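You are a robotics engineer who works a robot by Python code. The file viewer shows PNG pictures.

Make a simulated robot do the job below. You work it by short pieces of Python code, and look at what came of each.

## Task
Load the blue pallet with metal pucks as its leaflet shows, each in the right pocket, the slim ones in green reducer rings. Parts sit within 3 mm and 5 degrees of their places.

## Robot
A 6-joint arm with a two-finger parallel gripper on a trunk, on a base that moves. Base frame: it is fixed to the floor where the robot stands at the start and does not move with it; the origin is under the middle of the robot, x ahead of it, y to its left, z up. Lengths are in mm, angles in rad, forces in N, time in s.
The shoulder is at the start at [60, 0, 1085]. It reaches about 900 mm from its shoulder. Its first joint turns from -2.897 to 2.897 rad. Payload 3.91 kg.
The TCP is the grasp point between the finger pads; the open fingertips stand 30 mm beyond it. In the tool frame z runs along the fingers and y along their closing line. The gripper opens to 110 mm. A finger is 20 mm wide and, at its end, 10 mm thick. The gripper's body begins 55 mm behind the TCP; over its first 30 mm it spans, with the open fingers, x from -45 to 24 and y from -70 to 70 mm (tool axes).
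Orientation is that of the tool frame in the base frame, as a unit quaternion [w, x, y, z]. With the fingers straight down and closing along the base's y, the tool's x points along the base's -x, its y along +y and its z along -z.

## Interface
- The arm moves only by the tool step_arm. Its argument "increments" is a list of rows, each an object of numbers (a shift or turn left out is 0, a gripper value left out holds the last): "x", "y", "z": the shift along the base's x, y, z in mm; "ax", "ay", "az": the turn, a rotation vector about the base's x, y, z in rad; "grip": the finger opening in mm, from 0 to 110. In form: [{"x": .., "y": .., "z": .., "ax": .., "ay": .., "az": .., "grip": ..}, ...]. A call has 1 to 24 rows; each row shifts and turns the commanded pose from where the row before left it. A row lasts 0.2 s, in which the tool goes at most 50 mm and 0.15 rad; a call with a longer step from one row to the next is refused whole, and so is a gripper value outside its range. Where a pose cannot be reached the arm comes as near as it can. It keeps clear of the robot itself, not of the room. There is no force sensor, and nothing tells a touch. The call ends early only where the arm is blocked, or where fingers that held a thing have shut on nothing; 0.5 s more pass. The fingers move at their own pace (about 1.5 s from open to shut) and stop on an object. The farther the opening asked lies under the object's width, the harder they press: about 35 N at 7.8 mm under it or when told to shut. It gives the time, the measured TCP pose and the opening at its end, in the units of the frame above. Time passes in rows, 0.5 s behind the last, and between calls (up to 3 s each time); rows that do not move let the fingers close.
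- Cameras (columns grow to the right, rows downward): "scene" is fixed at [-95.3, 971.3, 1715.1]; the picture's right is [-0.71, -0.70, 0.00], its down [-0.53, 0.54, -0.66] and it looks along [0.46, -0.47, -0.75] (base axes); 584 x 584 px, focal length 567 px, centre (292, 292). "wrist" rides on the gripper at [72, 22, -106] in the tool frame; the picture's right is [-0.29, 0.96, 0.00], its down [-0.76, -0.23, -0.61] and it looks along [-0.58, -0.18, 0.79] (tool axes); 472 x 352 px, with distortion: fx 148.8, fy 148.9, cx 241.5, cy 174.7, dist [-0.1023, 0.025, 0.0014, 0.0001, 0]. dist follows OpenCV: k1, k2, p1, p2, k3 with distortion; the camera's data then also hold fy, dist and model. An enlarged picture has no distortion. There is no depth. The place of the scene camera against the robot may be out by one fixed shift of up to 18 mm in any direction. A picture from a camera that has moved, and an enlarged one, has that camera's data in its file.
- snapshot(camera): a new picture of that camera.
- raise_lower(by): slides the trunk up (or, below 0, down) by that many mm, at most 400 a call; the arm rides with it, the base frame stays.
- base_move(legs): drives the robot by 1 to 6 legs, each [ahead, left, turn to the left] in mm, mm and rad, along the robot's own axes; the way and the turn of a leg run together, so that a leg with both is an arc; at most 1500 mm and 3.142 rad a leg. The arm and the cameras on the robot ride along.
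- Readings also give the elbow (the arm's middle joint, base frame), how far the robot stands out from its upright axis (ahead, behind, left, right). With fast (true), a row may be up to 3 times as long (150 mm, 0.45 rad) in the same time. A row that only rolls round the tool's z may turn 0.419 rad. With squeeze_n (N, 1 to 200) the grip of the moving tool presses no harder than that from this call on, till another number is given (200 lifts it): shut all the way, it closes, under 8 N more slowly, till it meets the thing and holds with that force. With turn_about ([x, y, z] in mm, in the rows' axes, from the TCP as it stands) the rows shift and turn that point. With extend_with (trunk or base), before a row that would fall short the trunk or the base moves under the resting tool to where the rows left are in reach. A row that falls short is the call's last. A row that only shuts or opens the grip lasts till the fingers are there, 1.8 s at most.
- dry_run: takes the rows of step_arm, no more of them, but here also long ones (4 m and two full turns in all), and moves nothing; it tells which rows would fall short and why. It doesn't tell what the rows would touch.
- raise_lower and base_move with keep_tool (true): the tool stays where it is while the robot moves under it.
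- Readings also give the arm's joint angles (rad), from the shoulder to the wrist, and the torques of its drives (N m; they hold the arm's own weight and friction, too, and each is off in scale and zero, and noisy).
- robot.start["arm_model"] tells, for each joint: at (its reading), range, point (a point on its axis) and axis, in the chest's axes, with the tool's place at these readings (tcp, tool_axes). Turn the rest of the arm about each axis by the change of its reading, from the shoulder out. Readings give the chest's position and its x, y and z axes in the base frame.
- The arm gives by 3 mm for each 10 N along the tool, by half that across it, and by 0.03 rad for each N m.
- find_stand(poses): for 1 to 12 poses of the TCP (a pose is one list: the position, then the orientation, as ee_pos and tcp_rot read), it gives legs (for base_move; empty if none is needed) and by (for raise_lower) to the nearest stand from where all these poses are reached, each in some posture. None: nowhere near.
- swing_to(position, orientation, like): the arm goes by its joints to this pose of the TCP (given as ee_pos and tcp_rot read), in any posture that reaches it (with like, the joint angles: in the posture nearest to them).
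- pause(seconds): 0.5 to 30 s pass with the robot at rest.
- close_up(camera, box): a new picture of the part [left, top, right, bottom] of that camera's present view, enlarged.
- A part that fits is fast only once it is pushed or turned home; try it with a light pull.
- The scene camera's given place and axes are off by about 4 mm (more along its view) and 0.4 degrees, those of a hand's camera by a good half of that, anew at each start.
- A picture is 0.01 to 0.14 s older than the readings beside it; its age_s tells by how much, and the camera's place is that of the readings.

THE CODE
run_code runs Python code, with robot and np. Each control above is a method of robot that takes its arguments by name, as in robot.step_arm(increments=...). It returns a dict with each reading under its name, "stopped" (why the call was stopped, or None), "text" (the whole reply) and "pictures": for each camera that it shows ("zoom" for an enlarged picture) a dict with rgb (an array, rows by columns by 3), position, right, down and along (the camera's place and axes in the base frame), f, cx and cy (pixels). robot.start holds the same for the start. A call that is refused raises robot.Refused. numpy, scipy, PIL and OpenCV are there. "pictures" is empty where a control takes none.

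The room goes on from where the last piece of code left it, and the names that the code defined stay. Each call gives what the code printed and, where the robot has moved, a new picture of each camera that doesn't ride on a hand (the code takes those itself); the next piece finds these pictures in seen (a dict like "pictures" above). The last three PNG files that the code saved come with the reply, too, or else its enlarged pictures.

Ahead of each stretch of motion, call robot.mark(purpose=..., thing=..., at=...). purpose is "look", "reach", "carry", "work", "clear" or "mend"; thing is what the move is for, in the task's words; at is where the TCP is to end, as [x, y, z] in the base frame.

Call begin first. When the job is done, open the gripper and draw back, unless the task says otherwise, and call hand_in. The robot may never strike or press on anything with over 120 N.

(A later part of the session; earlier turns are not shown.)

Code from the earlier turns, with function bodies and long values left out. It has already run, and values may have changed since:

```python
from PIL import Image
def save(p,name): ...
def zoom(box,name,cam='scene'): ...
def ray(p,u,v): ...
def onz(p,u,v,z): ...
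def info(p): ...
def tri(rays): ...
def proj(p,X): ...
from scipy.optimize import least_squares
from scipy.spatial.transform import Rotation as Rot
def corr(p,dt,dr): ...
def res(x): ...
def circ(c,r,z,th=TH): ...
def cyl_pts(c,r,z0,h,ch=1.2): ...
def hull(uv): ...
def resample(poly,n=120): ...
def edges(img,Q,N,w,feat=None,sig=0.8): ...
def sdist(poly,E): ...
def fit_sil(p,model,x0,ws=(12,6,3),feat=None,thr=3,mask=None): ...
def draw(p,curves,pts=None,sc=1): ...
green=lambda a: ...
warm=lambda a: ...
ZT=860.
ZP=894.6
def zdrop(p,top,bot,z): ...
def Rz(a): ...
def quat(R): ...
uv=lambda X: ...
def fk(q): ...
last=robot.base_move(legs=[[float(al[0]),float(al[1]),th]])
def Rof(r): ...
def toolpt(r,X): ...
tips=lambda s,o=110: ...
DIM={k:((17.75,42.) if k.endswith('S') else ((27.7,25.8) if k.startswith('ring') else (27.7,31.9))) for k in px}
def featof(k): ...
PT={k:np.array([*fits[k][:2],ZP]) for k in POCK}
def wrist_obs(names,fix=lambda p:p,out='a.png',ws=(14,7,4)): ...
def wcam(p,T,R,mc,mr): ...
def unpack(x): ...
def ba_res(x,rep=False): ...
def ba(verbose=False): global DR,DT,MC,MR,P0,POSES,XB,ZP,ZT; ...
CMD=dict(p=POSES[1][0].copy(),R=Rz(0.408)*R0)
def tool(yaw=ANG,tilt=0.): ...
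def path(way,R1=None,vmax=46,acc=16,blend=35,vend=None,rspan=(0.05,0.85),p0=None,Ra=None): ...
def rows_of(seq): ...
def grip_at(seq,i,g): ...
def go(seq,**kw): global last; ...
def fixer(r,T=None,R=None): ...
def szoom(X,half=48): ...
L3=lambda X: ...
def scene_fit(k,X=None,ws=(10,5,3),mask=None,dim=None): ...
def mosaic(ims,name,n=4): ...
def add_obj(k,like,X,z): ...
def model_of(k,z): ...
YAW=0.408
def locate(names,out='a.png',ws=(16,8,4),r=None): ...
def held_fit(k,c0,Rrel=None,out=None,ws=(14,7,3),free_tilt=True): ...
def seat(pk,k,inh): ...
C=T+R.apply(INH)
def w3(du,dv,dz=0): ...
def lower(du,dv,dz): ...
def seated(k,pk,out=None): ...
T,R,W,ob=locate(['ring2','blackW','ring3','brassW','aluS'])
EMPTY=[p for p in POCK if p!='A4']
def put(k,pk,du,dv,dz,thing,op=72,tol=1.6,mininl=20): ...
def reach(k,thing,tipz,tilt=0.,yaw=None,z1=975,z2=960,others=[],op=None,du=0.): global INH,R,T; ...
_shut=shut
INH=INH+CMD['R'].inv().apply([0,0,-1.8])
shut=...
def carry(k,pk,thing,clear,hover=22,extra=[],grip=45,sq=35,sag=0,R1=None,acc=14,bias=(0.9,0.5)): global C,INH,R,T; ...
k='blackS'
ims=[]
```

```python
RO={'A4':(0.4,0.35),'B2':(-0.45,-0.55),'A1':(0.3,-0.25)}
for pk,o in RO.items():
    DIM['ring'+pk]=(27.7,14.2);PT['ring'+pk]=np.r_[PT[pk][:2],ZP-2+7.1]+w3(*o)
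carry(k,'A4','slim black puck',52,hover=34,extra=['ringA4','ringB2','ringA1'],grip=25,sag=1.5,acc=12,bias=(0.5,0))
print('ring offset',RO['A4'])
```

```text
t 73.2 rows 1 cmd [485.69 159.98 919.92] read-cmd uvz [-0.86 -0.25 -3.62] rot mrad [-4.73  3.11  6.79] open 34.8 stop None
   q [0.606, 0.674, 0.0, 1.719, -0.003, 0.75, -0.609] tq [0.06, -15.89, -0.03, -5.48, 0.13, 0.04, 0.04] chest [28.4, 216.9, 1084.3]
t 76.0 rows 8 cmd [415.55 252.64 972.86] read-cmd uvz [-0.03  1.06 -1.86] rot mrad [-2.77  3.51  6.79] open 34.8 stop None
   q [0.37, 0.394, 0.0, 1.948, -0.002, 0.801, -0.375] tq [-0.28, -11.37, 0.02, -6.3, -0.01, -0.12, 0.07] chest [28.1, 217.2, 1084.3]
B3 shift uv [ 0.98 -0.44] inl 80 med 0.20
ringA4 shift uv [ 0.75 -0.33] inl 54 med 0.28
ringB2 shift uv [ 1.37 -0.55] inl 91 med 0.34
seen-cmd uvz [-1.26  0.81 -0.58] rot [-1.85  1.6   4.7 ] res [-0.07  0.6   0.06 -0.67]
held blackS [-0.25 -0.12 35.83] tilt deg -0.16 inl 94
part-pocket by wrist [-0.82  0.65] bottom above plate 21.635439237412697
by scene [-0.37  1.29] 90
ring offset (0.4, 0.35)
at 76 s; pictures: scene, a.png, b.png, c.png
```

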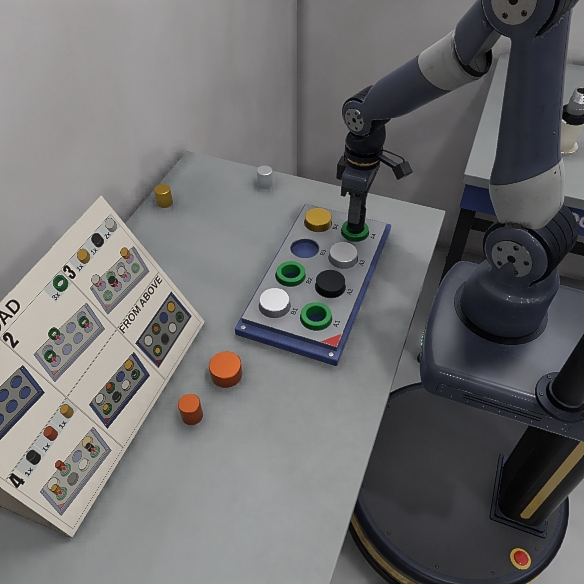

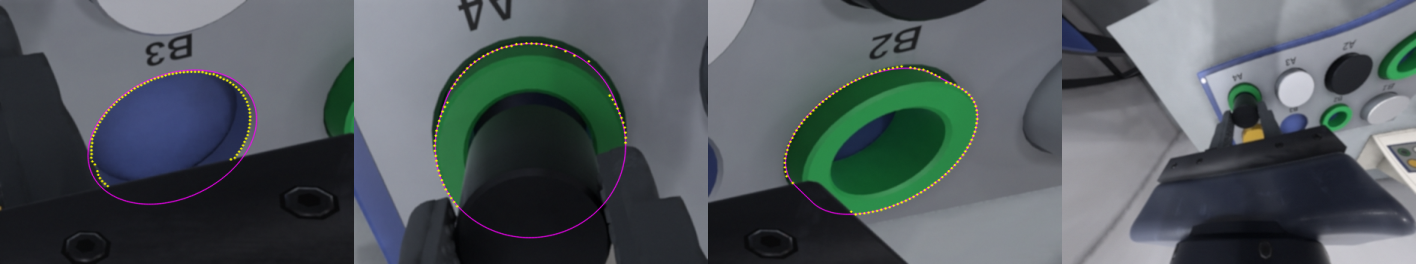

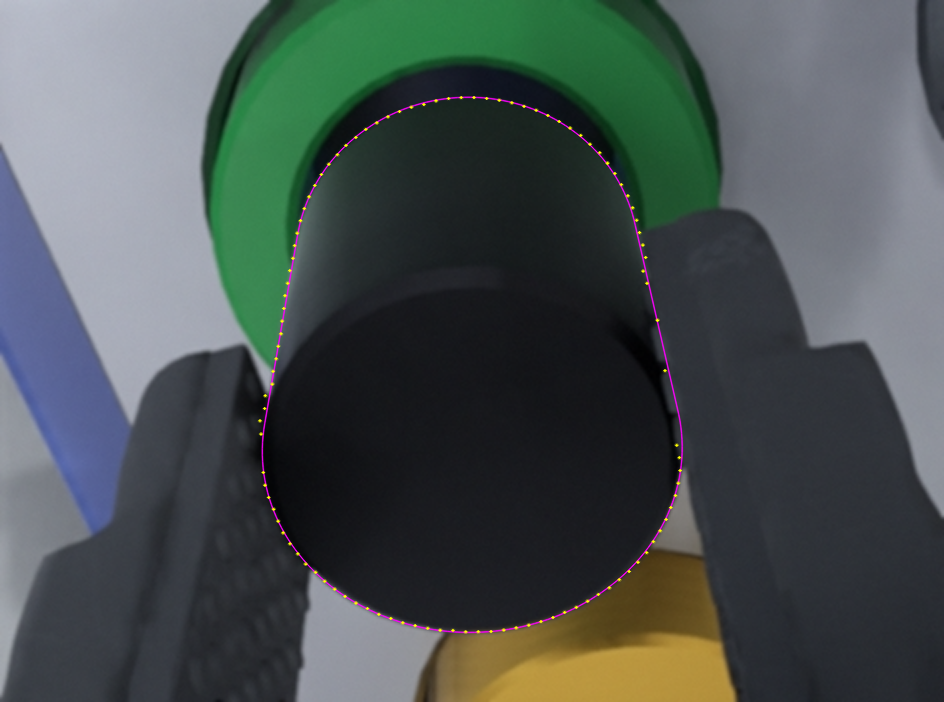

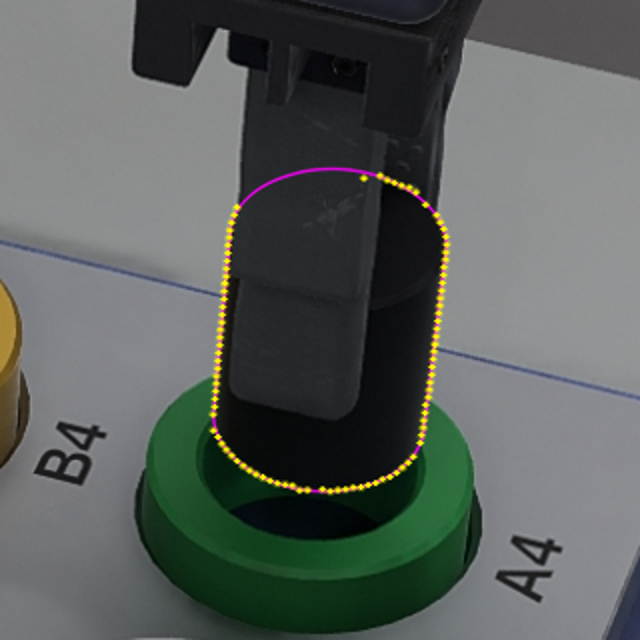

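```python
put('blackS','A4',0.85,-0.35,35.0,'slim black puck',op=52,tol=2.5,mininl=10)
k='copS';reach(k,'slim copper puck',30,others=['copW','ringA1'],du=0.7,z1=988,z2=978)
seated('blackS','A4','c.png');
```

```text
t 77.5 rows 6 cmd [416.47 252.66 937.86] read-cmd uvz [-1.07  0.73 -1.66] rot mrad [-4.73  3.11  6.79] open 34.8 stop None
   q [0.37, 0.487, 0.0, 1.97, -0.003, 0.686, -0.375] tq [0.17, -11.62, -0.09, -5.5, 0.04, -0.18, 0.01] chest [28.1, 217.2, 1084.4]
seated? blackS A4 top face off uv [ 0.71 -0.14] inl 18
t 78.5 rows 1 cmd [416.47 252.66 937.86] read-cmd uvz [-1.02  0.6  -1.76] rot mrad [-4.73  3.11  6.79] open 51.9 stop None
   q [0.37, 0.487, 0.0, 1.97, -0.003, 0.688, -0.375] tq [-0.09, -10.99, -0.2, -4.87, 0.01, -0.05, 0.04] chest [28.0, 217.1, 1084.3]
still there? copS [ 0.07 -0.01] 115
t 82.9 rows 17 cmd [341.37 753.14 919.92] read-cmd uvz [ 0.58  0.25 -4.12] rot mrad [-4.73  3.11  6.79] open 51.9 stop None
   q [-0.693, 1.002, 0.0, 1.058, 0.002, 1.086, 0.686] tq [0.38, -22.0, 0.0, -6.56, 0.05, -0.09, 0.02] chest [27.5, 219.7, 1085.3]
copS shift uv [0.56 2.75] inl 97 med 0.72
copW shift uv [0.19 2.67] inl 84 med 0.50
seen-cmd uvz [-0.05 -2.63 -2.39] rot [-3.09  1.29  4.94] res [-0.17 -0.45  0.09  0.62]
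in tool [ 0.56  2.71 36.61] seen
seated? blackS A4 top face off uv [0.53 0.16] inl 33
at 83 s; pictures: scene, a.png, c.png
```

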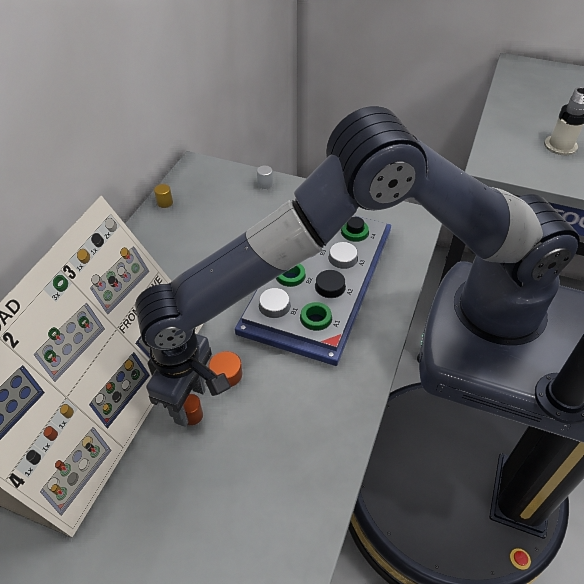

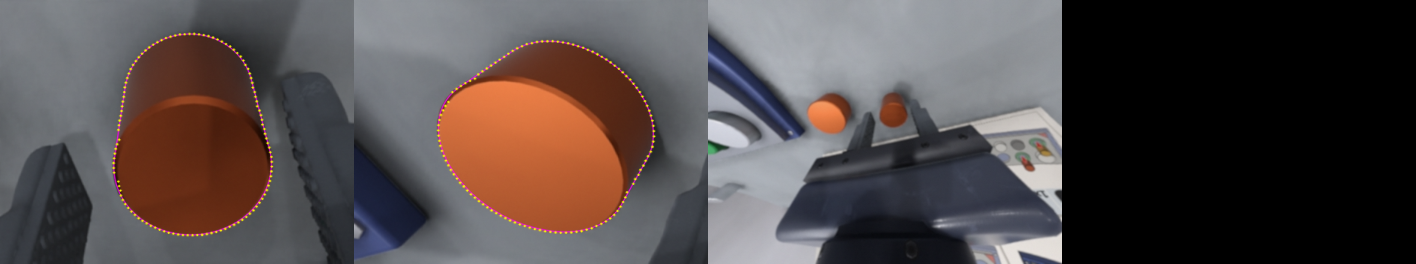

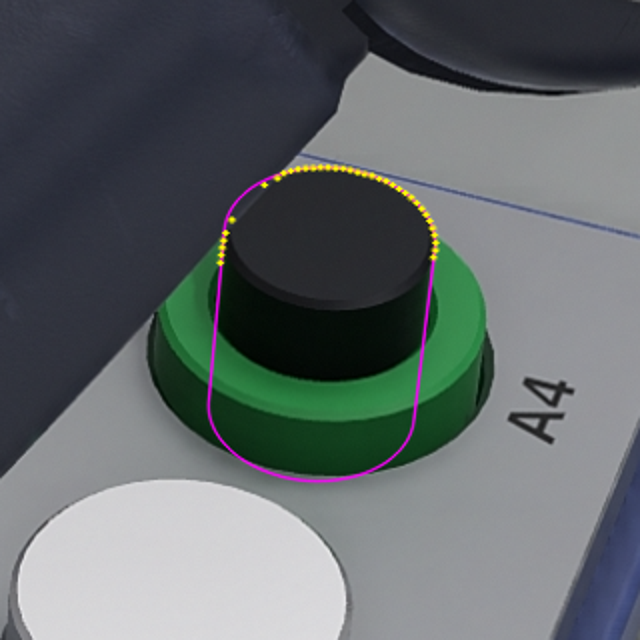

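```python
def shut(o):
    p_=CMD['p']+w3(0,2.6,0.8);return [(p_,CMD['R'],46),(p_,CMD['R'],o)]
INH[2]+=0.8
try: carry(k,'B2','slim copper puck',55,hover=33,extra=['ringB2','ringA1','copW'],grip=25,sag=1.5,acc=13,bias=(0.3,0.5))
finally: shut=_shut
print('ring offset',RO['B2'])
```

```text
t 83.6 rows 2 cmd [340.33 755.52 920.72] read-cmd uvz [ 0.4  -0.52 -3.92] rot mrad [ 0.41 -1.96  4.83] open 35.2 stop None
   q [-0.698, 1.002, 0.0, 1.052, -0.002, 1.086, 0.693] tq [-0.59, -22.05, -0.03, -6.31, 0.13, 0.01, 0.07] chest [27.6, 219.7, 1085.3]
t 86.6 rows 13 cmd [425.71 435.66 972.73] read-cmd uvz [ 0.66  0.3  -3.03] rot mrad [-1.96 -0.41  4.83] open 35.1 stop None
   q [-0.11, 0.522, 0.0, 1.749, -0.002, 0.873, 0.103] tq [-0.1, -15.43, -0.12, -6.78, 0.0, 0.06, 0.07] chest [28.5, 217.8, 1084.5]
B3 shift uv [0.29 1.6 ] inl 101 med 0.33
ringB2 shift uv [-0.12  0.62] inl 39 med 0.95
ringA1 shift uv [0.03 2.89] inl 35 med 0.76
copW shift uv [1.83 0.73] inl 116 med 0.24
seen-cmd uvz [-0.59 -0.89 -0.85] rot [-2.37 -0.34  6.49] res [-0.02  0.36 -0.07 -0.45]
held copS [ 0.99 -0.07 37.16] tilt deg -0.06 inl 91
part-pocket by wrist [-0.75 -0.56] bottom above plate 19.89007606714233
by scene [-0.69  0.34] 78
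ring offset (-0.45, -0.55)
at 87 s; pictures: scene, a.png, b.png, c.png
```

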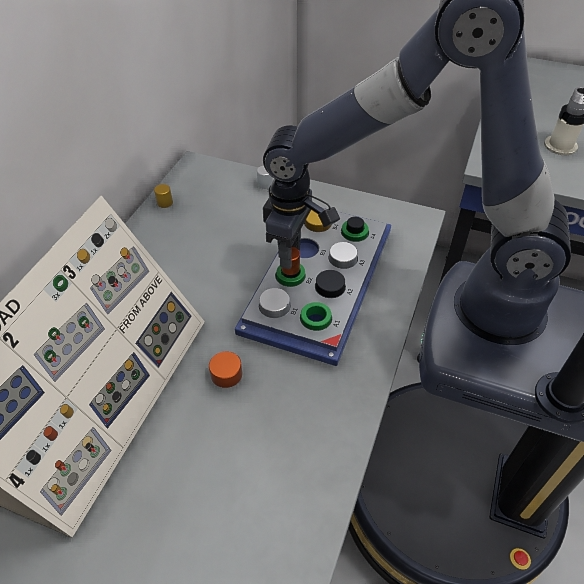

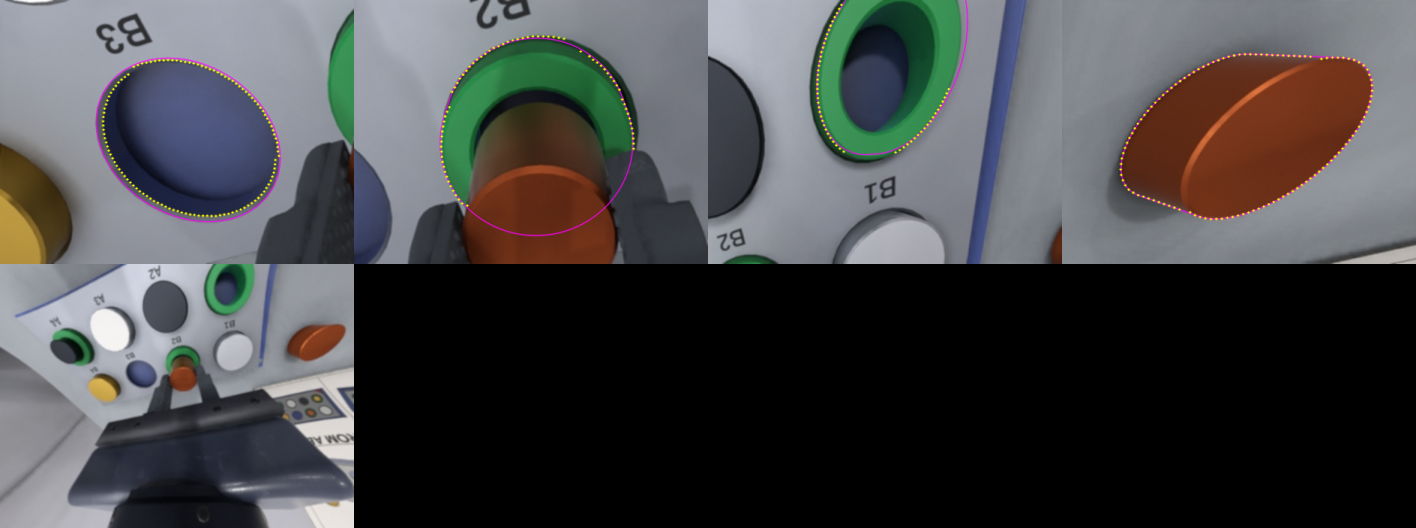

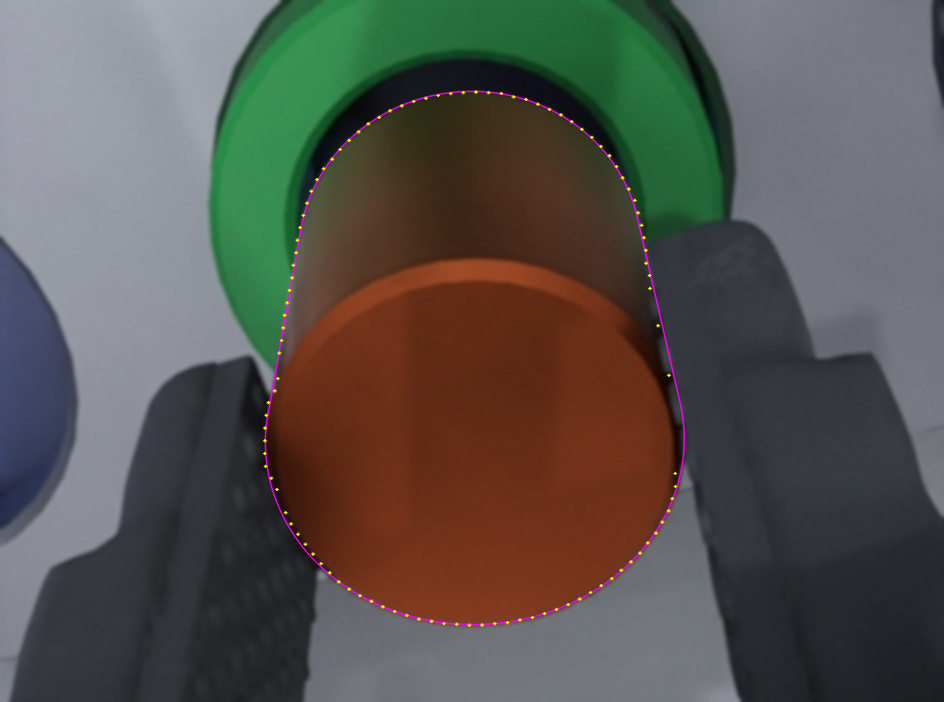

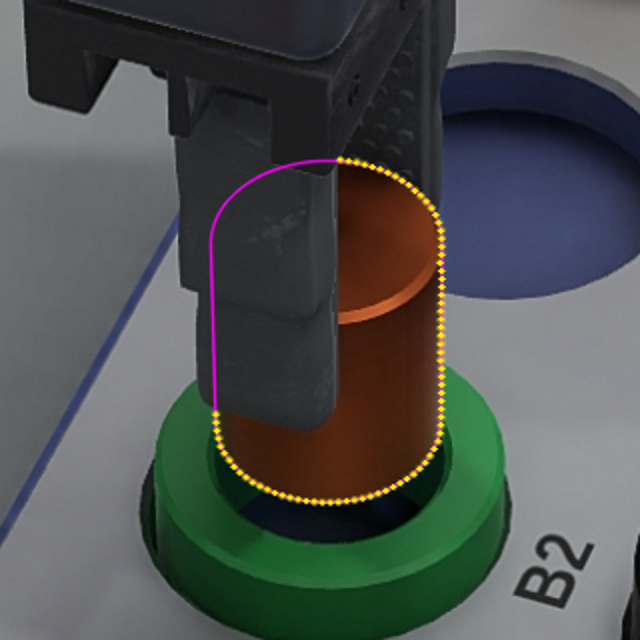

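```python
def ik(p,Rt,q0):
    A=np.array(last['chest axes']);pl=A@(p-np.array(last['chest position']));Rl=A@Rt.as_matrix();idx=[0,1,3,4,5,6]
    def f(x):
        q=np.zeros(7);q[idx]=x;a,b=fk(q);return np.r_[a-pl,200*Rot.from_matrix(b@Rl.T).as_rotvec()]
    s=least_squares(f,np.array(q0)[idx]);q=np.zeros(7);q[idx]=s.x;return q,round(np.linalg.norm(s.fun),1)
for dy in(0,-.35,-.75,-1.0):
    R1=tool(YAW+dy,0.38);g=np.r_[PT['brassS'][:2],ZT+34]-R1.apply([0,0,30])+w3(3,0);s_=np.r_[PT['A1'][:2],ZP-14+33]-R1.apply([0,0,30])
    print(dy,'pick',*ik(g,R1,last['joint angles']),'above',*ik(g+[0,0,60],R1,last['joint angles']),'\n    place',*ik(s_,R1,last['joint angles']))
put('copS','B2',0.25,-0.15,33.6,'slim copper puck',op=53,tol=2.5,mininl=8)
```

```text
0 pick [ 0.14  1.34  0.    0.4   0.06  1.03 -0.16] 0.0 above [ 0.14  1.28  0.    0.34  0.06  1.15 -0.15] 0.0 
    place [-0.51  0.38  0.    2.22 -0.73  0.28  1.19] 0.0
-0.35 pick [ 0.1   1.35  0.    0.38 -0.11  1.05  0.29] 0.0 above [ 0.1   1.29  0.    0.32 -0.1   1.17  0.28] 0.0 
    place [-0.6   0.41  0.    2.16 -0.76  0.45  1.62] 0.0
-0.75 pick [ 0.05  1.45  0.    0.17 -0.26  1.23  0.75] 0.0 above [ 0.05  1.41  0.    0.08 -0.25  1.37  0.71] 0.0 
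    place [-0.64  0.47  0.    2.06 -0.65  0.65  1.93] 0.0
-1.0 pick [ 0.03  1.61  0.   -0.17 -0.31  1.47  0.96] 4.0 above [ 0.03  1.53  0.   -0.17 -0.31  1.53  0.94] 7.4 
    place [-0.65  0.5   0.    1.99 -0.57  0.76  2.09] 0.0
t 88.7 rows 6 cmd [426.   435.62 939.13] read-cmd uvz [-0.52  0.31 -2.03] rot mrad [ 0.41 -1.96  4.83] open 35.1 stop None
   q [-0.11, 0.595, 0.0, 1.768, -0.002, 0.775, 0.105] tq [-0.12, -13.03, 0.02, -4.83, 0.13, -0.14, 0.05] chest [28.4, 217.7, 1084.6]
seated? copS B2 top face off uv [0.72 0.01] inl 20
t 89.5 rows 1 cmd [426.   435.62 939.13] read-cmd uvz [ 1.01  1.83 -3.53] rot mrad [ 0.41 -1.96  4.83] open 53.1 stop None
   q [-0.11, 0.597, 0.0, 1.77, -0.003, 0.771, 0.106] tq [-0.05, -13.46, -0.17, -5.41, 0.16, -0.05, 0.02] chest [28.4, 217.7, 1084.5]
at 90 s; pictures: scene, c.png
```

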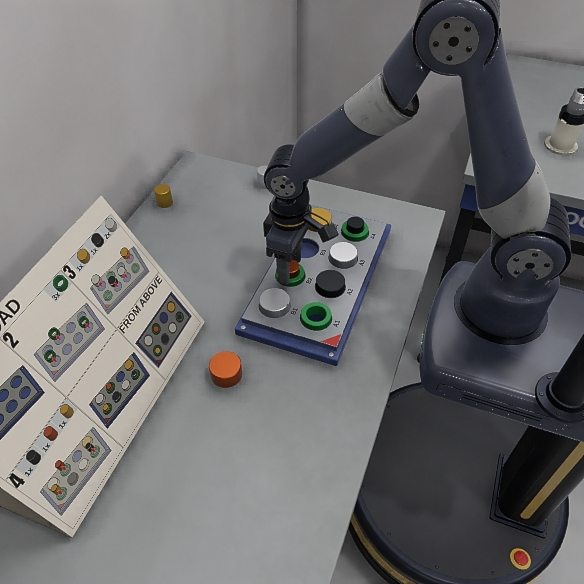

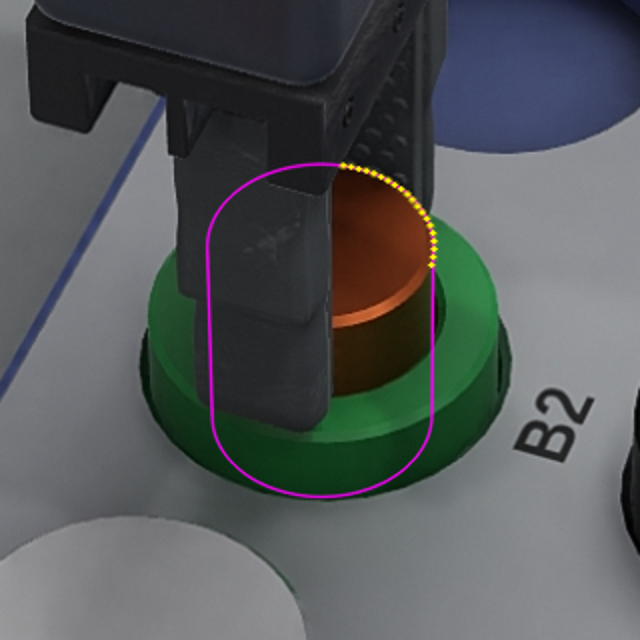

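```python
k='brassS';reach(k,'slim brass puck',34,tilt=0.38,yaw=YAW-0.15,others=['aluS'],du=2.8,z1=985,z2=975)
seated('copS','B2','c.png');print('tip above table',(T+R.apply([0,0,30]))[2]-ZT)
```

```text
still there? brassS [0.04 0.03] 119
t 92.8 rows 14 cmd [802.81 450.76 921.78] read-cmd uvz [ 1.14  0.63 -2.78] rot mrad [-5.43  1.91  2.42] open 53.1 stop None
   q [0.12, 1.339, 0.0, 0.405, -0.016, 1.019, 0.031] tq [-0.46, -26.58, 0.02, -7.82, -0.04, -0.53, 0.08] chest [30.2, 218.9, 1085.1]
brassS shift uv [3.09 0.67] inl 85 med 0.27
seen-cmd uvz [-1.15 -0.78 -2.76] rot [-2.82  1.05  1.19] res [-0.09 -0.08]
in tool [ 5.36  0.6  38.87] seen
seated? copS B2 top face off uv [0.57 0.49] inl 42
tip above table 31.22317432200896
at 93 s; pictures: scene, a.png, c.png
```

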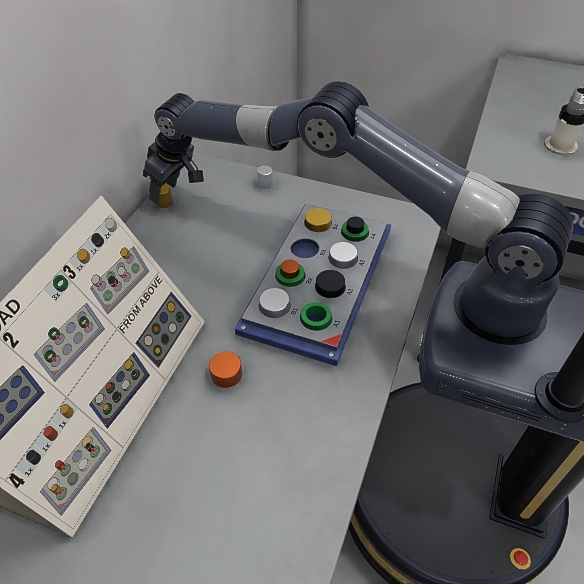

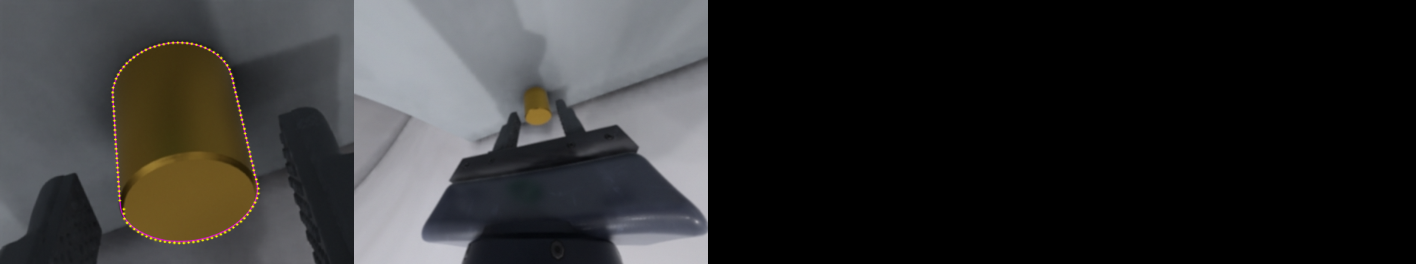

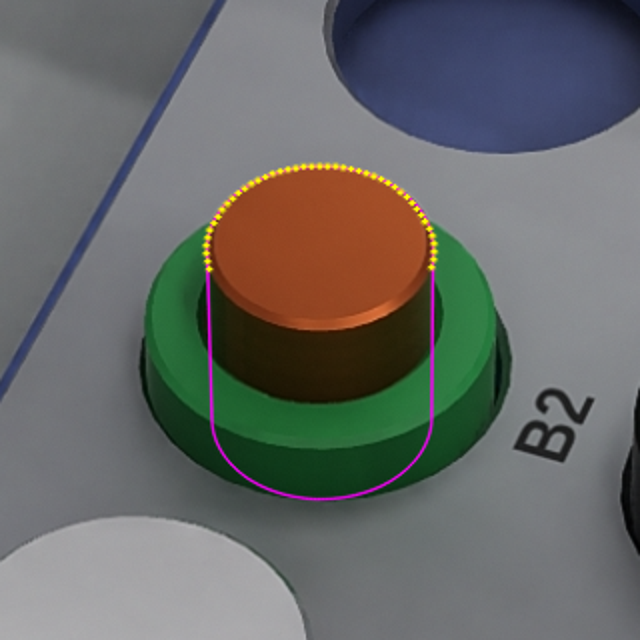

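```python
carry(k,'A1','slim brass puck',60,hover=33,extra=['ringA1','copW'],grip=25,sag=1.5,acc=13,bias=(0.9,0.3),R1=tool(YAW-0.5,0.38))
print('ring offset',RO['A1'])
```

```text
t 93.5 rows 1 cmd [802.81 450.76 921.78] read-cmd uvz [ 1.02  1.12 -2.98] rot mrad [-6.75 -0.24  0.05] open 35.6 stop None
   q [0.12, 1.339, 0.0, 0.405, -0.017, 1.019, 0.033] tq [0.0, -26.27, 0.02, -8.21, 0.01, -0.46, 0.09] chest [30.2, 218.9, 1085.1]
t 97.5 rows 17 cmd [308.99 478.72 973.41] read-cmd uvz [-0.63  0.8  -2.11] rot mrad [-4.92  1.54  1.39] open 35.4 stop None
   q [-0.611, 0.34, 0.0, 2.1, -0.613, 0.618, 1.599] tq [0.34, -10.48, -0.05, -6.07, -0.34, 0.03, 0.0] chest [26.6, 217.3, 1084.1]
B3 shift uv [0. 0.] inl 0 med nan
ringA1 shift uv [-0.3   1.01] inl 64 med 0.73
copW shift uv [0.76 1.32] inl 106 med 0.74
seen-cmd uvz [ 0.21 -0.65 -1.37] rot [-4.25  1.22  2.35] res [ 0.12  0.37 -0.19 -0.47]
held brassS [ 4.53  0.1  39.14] tilt deg 0.62 inl 86
part-pocket by wrist [ 1.82 -0.79] bottom above plate 19.181588109376207
by scene [ 1.66 -0.14] 57
ring offset (0.3, -0.25)
at 98 s; pictures: scene, a.png, b.png, c.png
```

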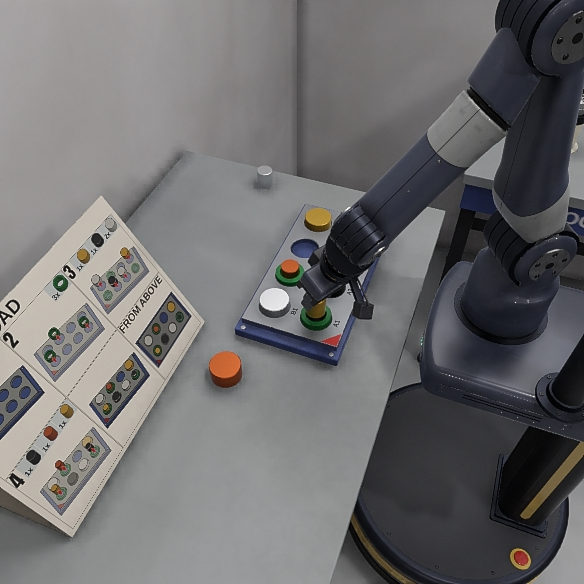

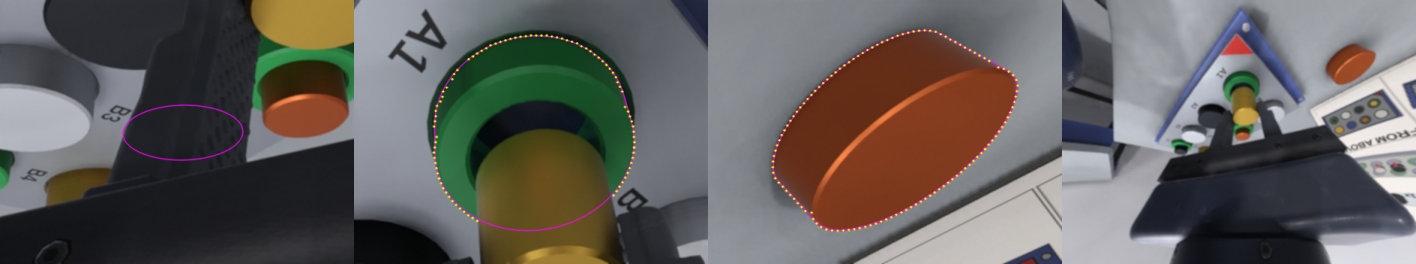

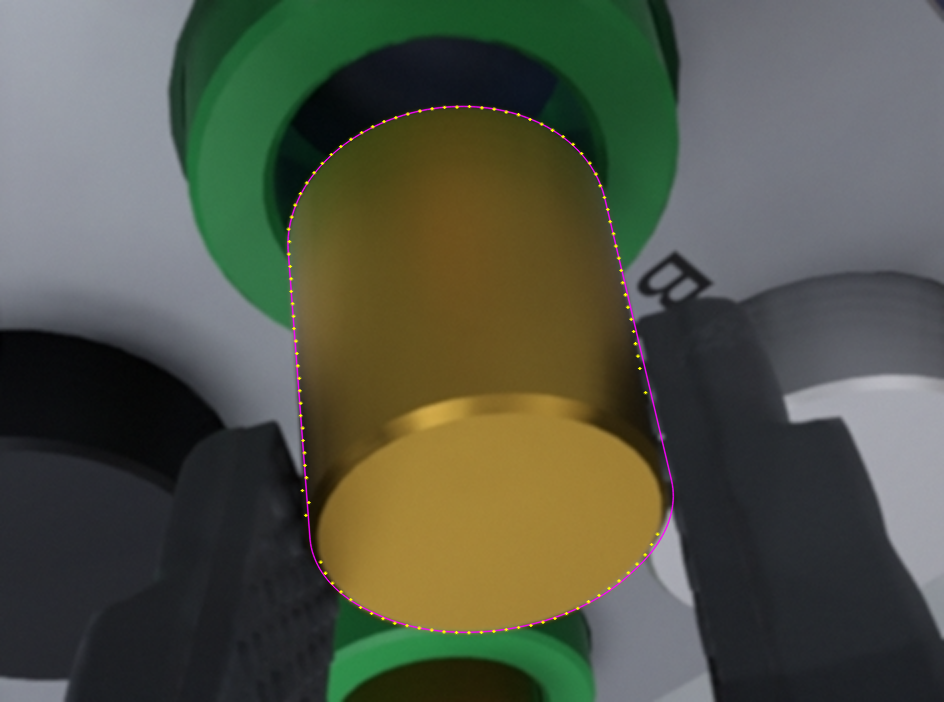

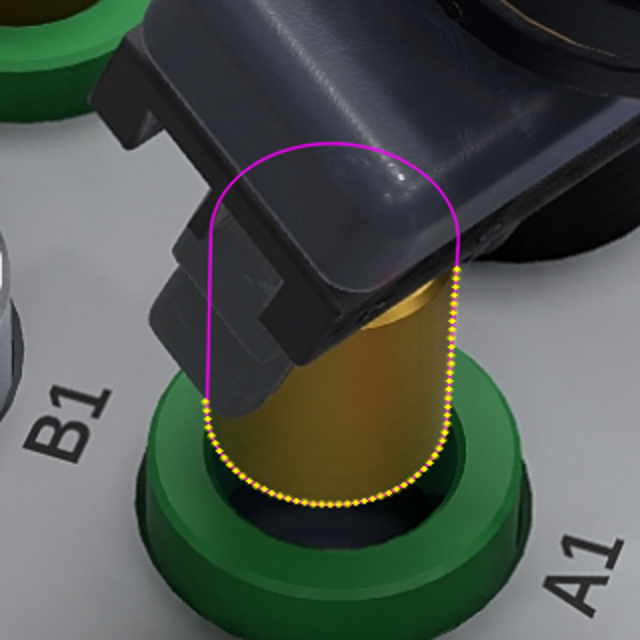

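```python
go(lower(-1.35,0.3,32.9))
T,R,W,ob=locate(['ringA1','copW'])
I2=held_fit(k,INH,out='b.png');C=T+R.apply(I2);hb=C[2]-21-(ZP-14);print('off',uv(C-PT['A1']),'above floor',hb)
assert abs(hb)<2 and np.linalg.norm(I2-INH)<2
up=CMD['p']+w3(25,-110,170)
robot.mark(purpose='clear',thing='slim brass puck',at=L3(up))
go(shut(54))
go(grip_at(path([CMD['p']+[0,0,60],up],tool(YAW-0.25,0.1),blend=30,acc=14,rspan=(.2,1)),3,90))
ims=[]
for r_,pk in(('brassS','A1'),('blackW','A2'),('alu1','A3'),('blackS','A4'),('alu2','B1'),('copS','B2'),('brassW','B4')):
    d,inl,im=seated(r_,pk);ims.append(im)
for o in('B3','copW','aluS'):
    X,inl,z,im=scene_fit(o,ws=(4,3,2));print(o,uv(X-PT[o]),inl);ims.append(im)
mosaic(ims,'a.png');zoom([225,190,405,370],'b.png');zoom([110,270,210,370],'c.png');
```

```text
t 98.9 rows 6 cmd [307.64 478.45 940.51] read-cmd uvz [-1.72  0.91 -1.51] rot mrad [-3.42 -0.5   3.74] open 35.4 stop None
   q [-0.616, 0.436, 0.0, 2.126, -0.728, 0.525, 1.74] tq [0.56, -12.02, -0.03, -4.95, -0.24, 0.06, 0.0] chest [26.7, 217.4, 1084.1]
ringA1 shift uv [-2.13  1.59] inl 41 med 0.83
copW shift uv [0.29 1.24] inl 118 med 0.26
seen-cmd uvz [-0.69 -0.55 -1.05] rot [-1.9  -0.28  1.62] res [-0.04  0.02]
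held brassS [ 4.6   0.15 39.23] tilt deg 0.05 inl 33
off [-0.34 -0.28] above floor 0.4999906564924004
t 99.5 rows 1 cmd [307.64 478.45 940.51] read-cmd uvz [-0.73  0.92 -2.11] rot mrad [-3.42 -0.5   3.74] open 54.4 stop None
   q [-0.618, 0.438, 0.0, 2.122, -0.728, 0.525, 1.74] tq [0.19, -10.66, -0.02, -4.12, -0.27, 0.02, 0.09] chest [26.5, 217.3, 1084.2]
t 102.1 rows 8 cmd [ 374.59  387.67 1110.51] read-cmd uvz [ 0.71  0.6  -1.91] rot mrad [ 2.17 -2.15  2.39] open 90.4 stop None
   q [-0.075, 0.082, 0.0, 1.82, -0.033, 1.141, 0.335] tq [0.62, -6.84, -0.09, -7.2, 0.06, -0.24, 0.01] chest [26.6, 216.9, 1084.1]
seated? brassS A1 top face off uv [-0.01 -0.65] inl 39
seated? blackW A2 top face off uv [ 0.46 -0.62] inl 53
seated? alu1 A3 top face off uv [ 0.45 -0.38] inl 120
seated? blackS A4 top face off uv [0.63 0.15] inl 44
seated? alu2 B1 top face off uv [ 0.38 -0.76] inl 120
seated? copS B2 top face off uv [0.57 0.47] inl 39
seated? brassW B4 top face off uv [0.2  0.29] inl 28
B3 [0.01 0.  ] 120
copW [0.06 0.01] 105
aluS [0.08 0.06] 104
at 102 s; pictures: scene, a.png, b.png, c.png
```

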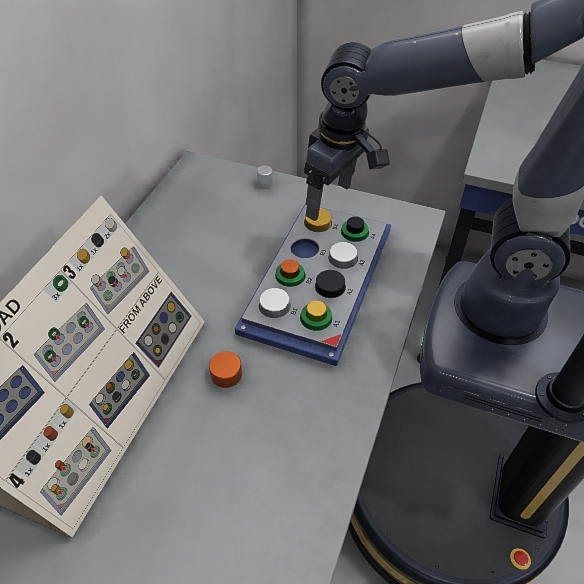

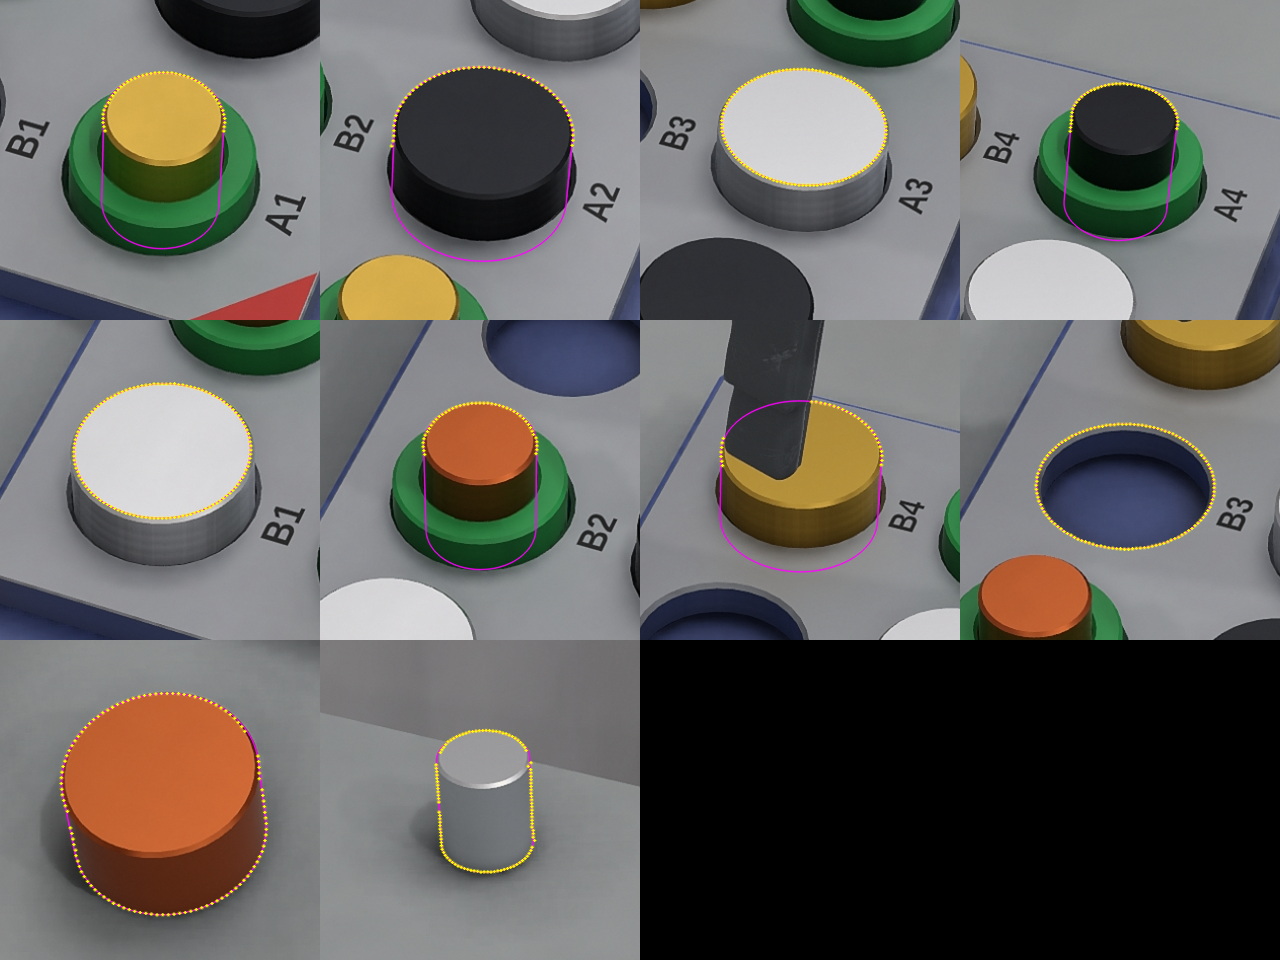

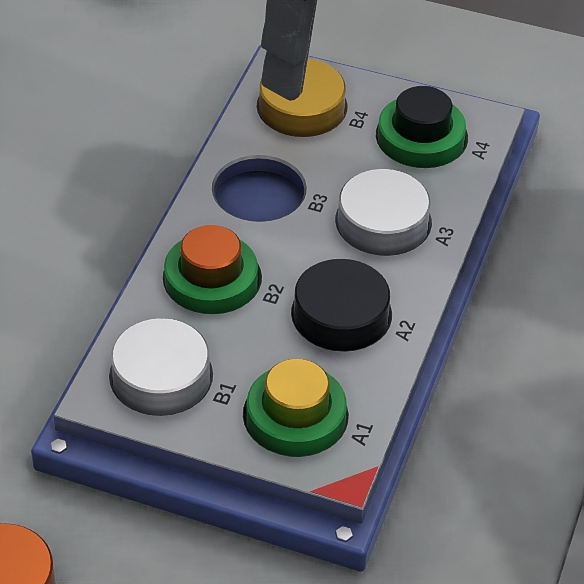

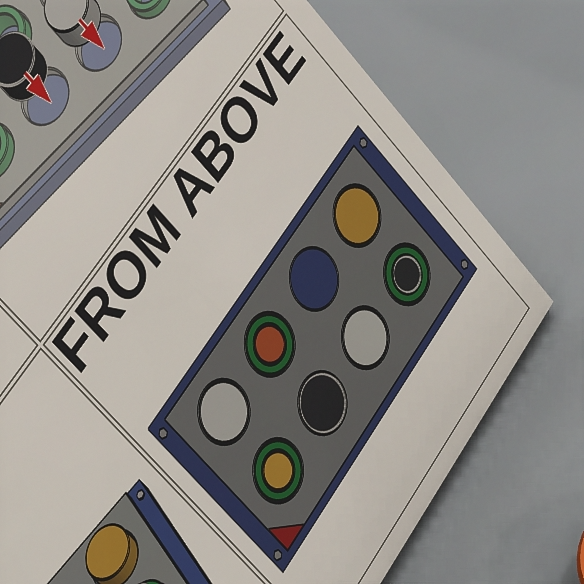

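Request:
hand_in()

```text
Handed in.
```

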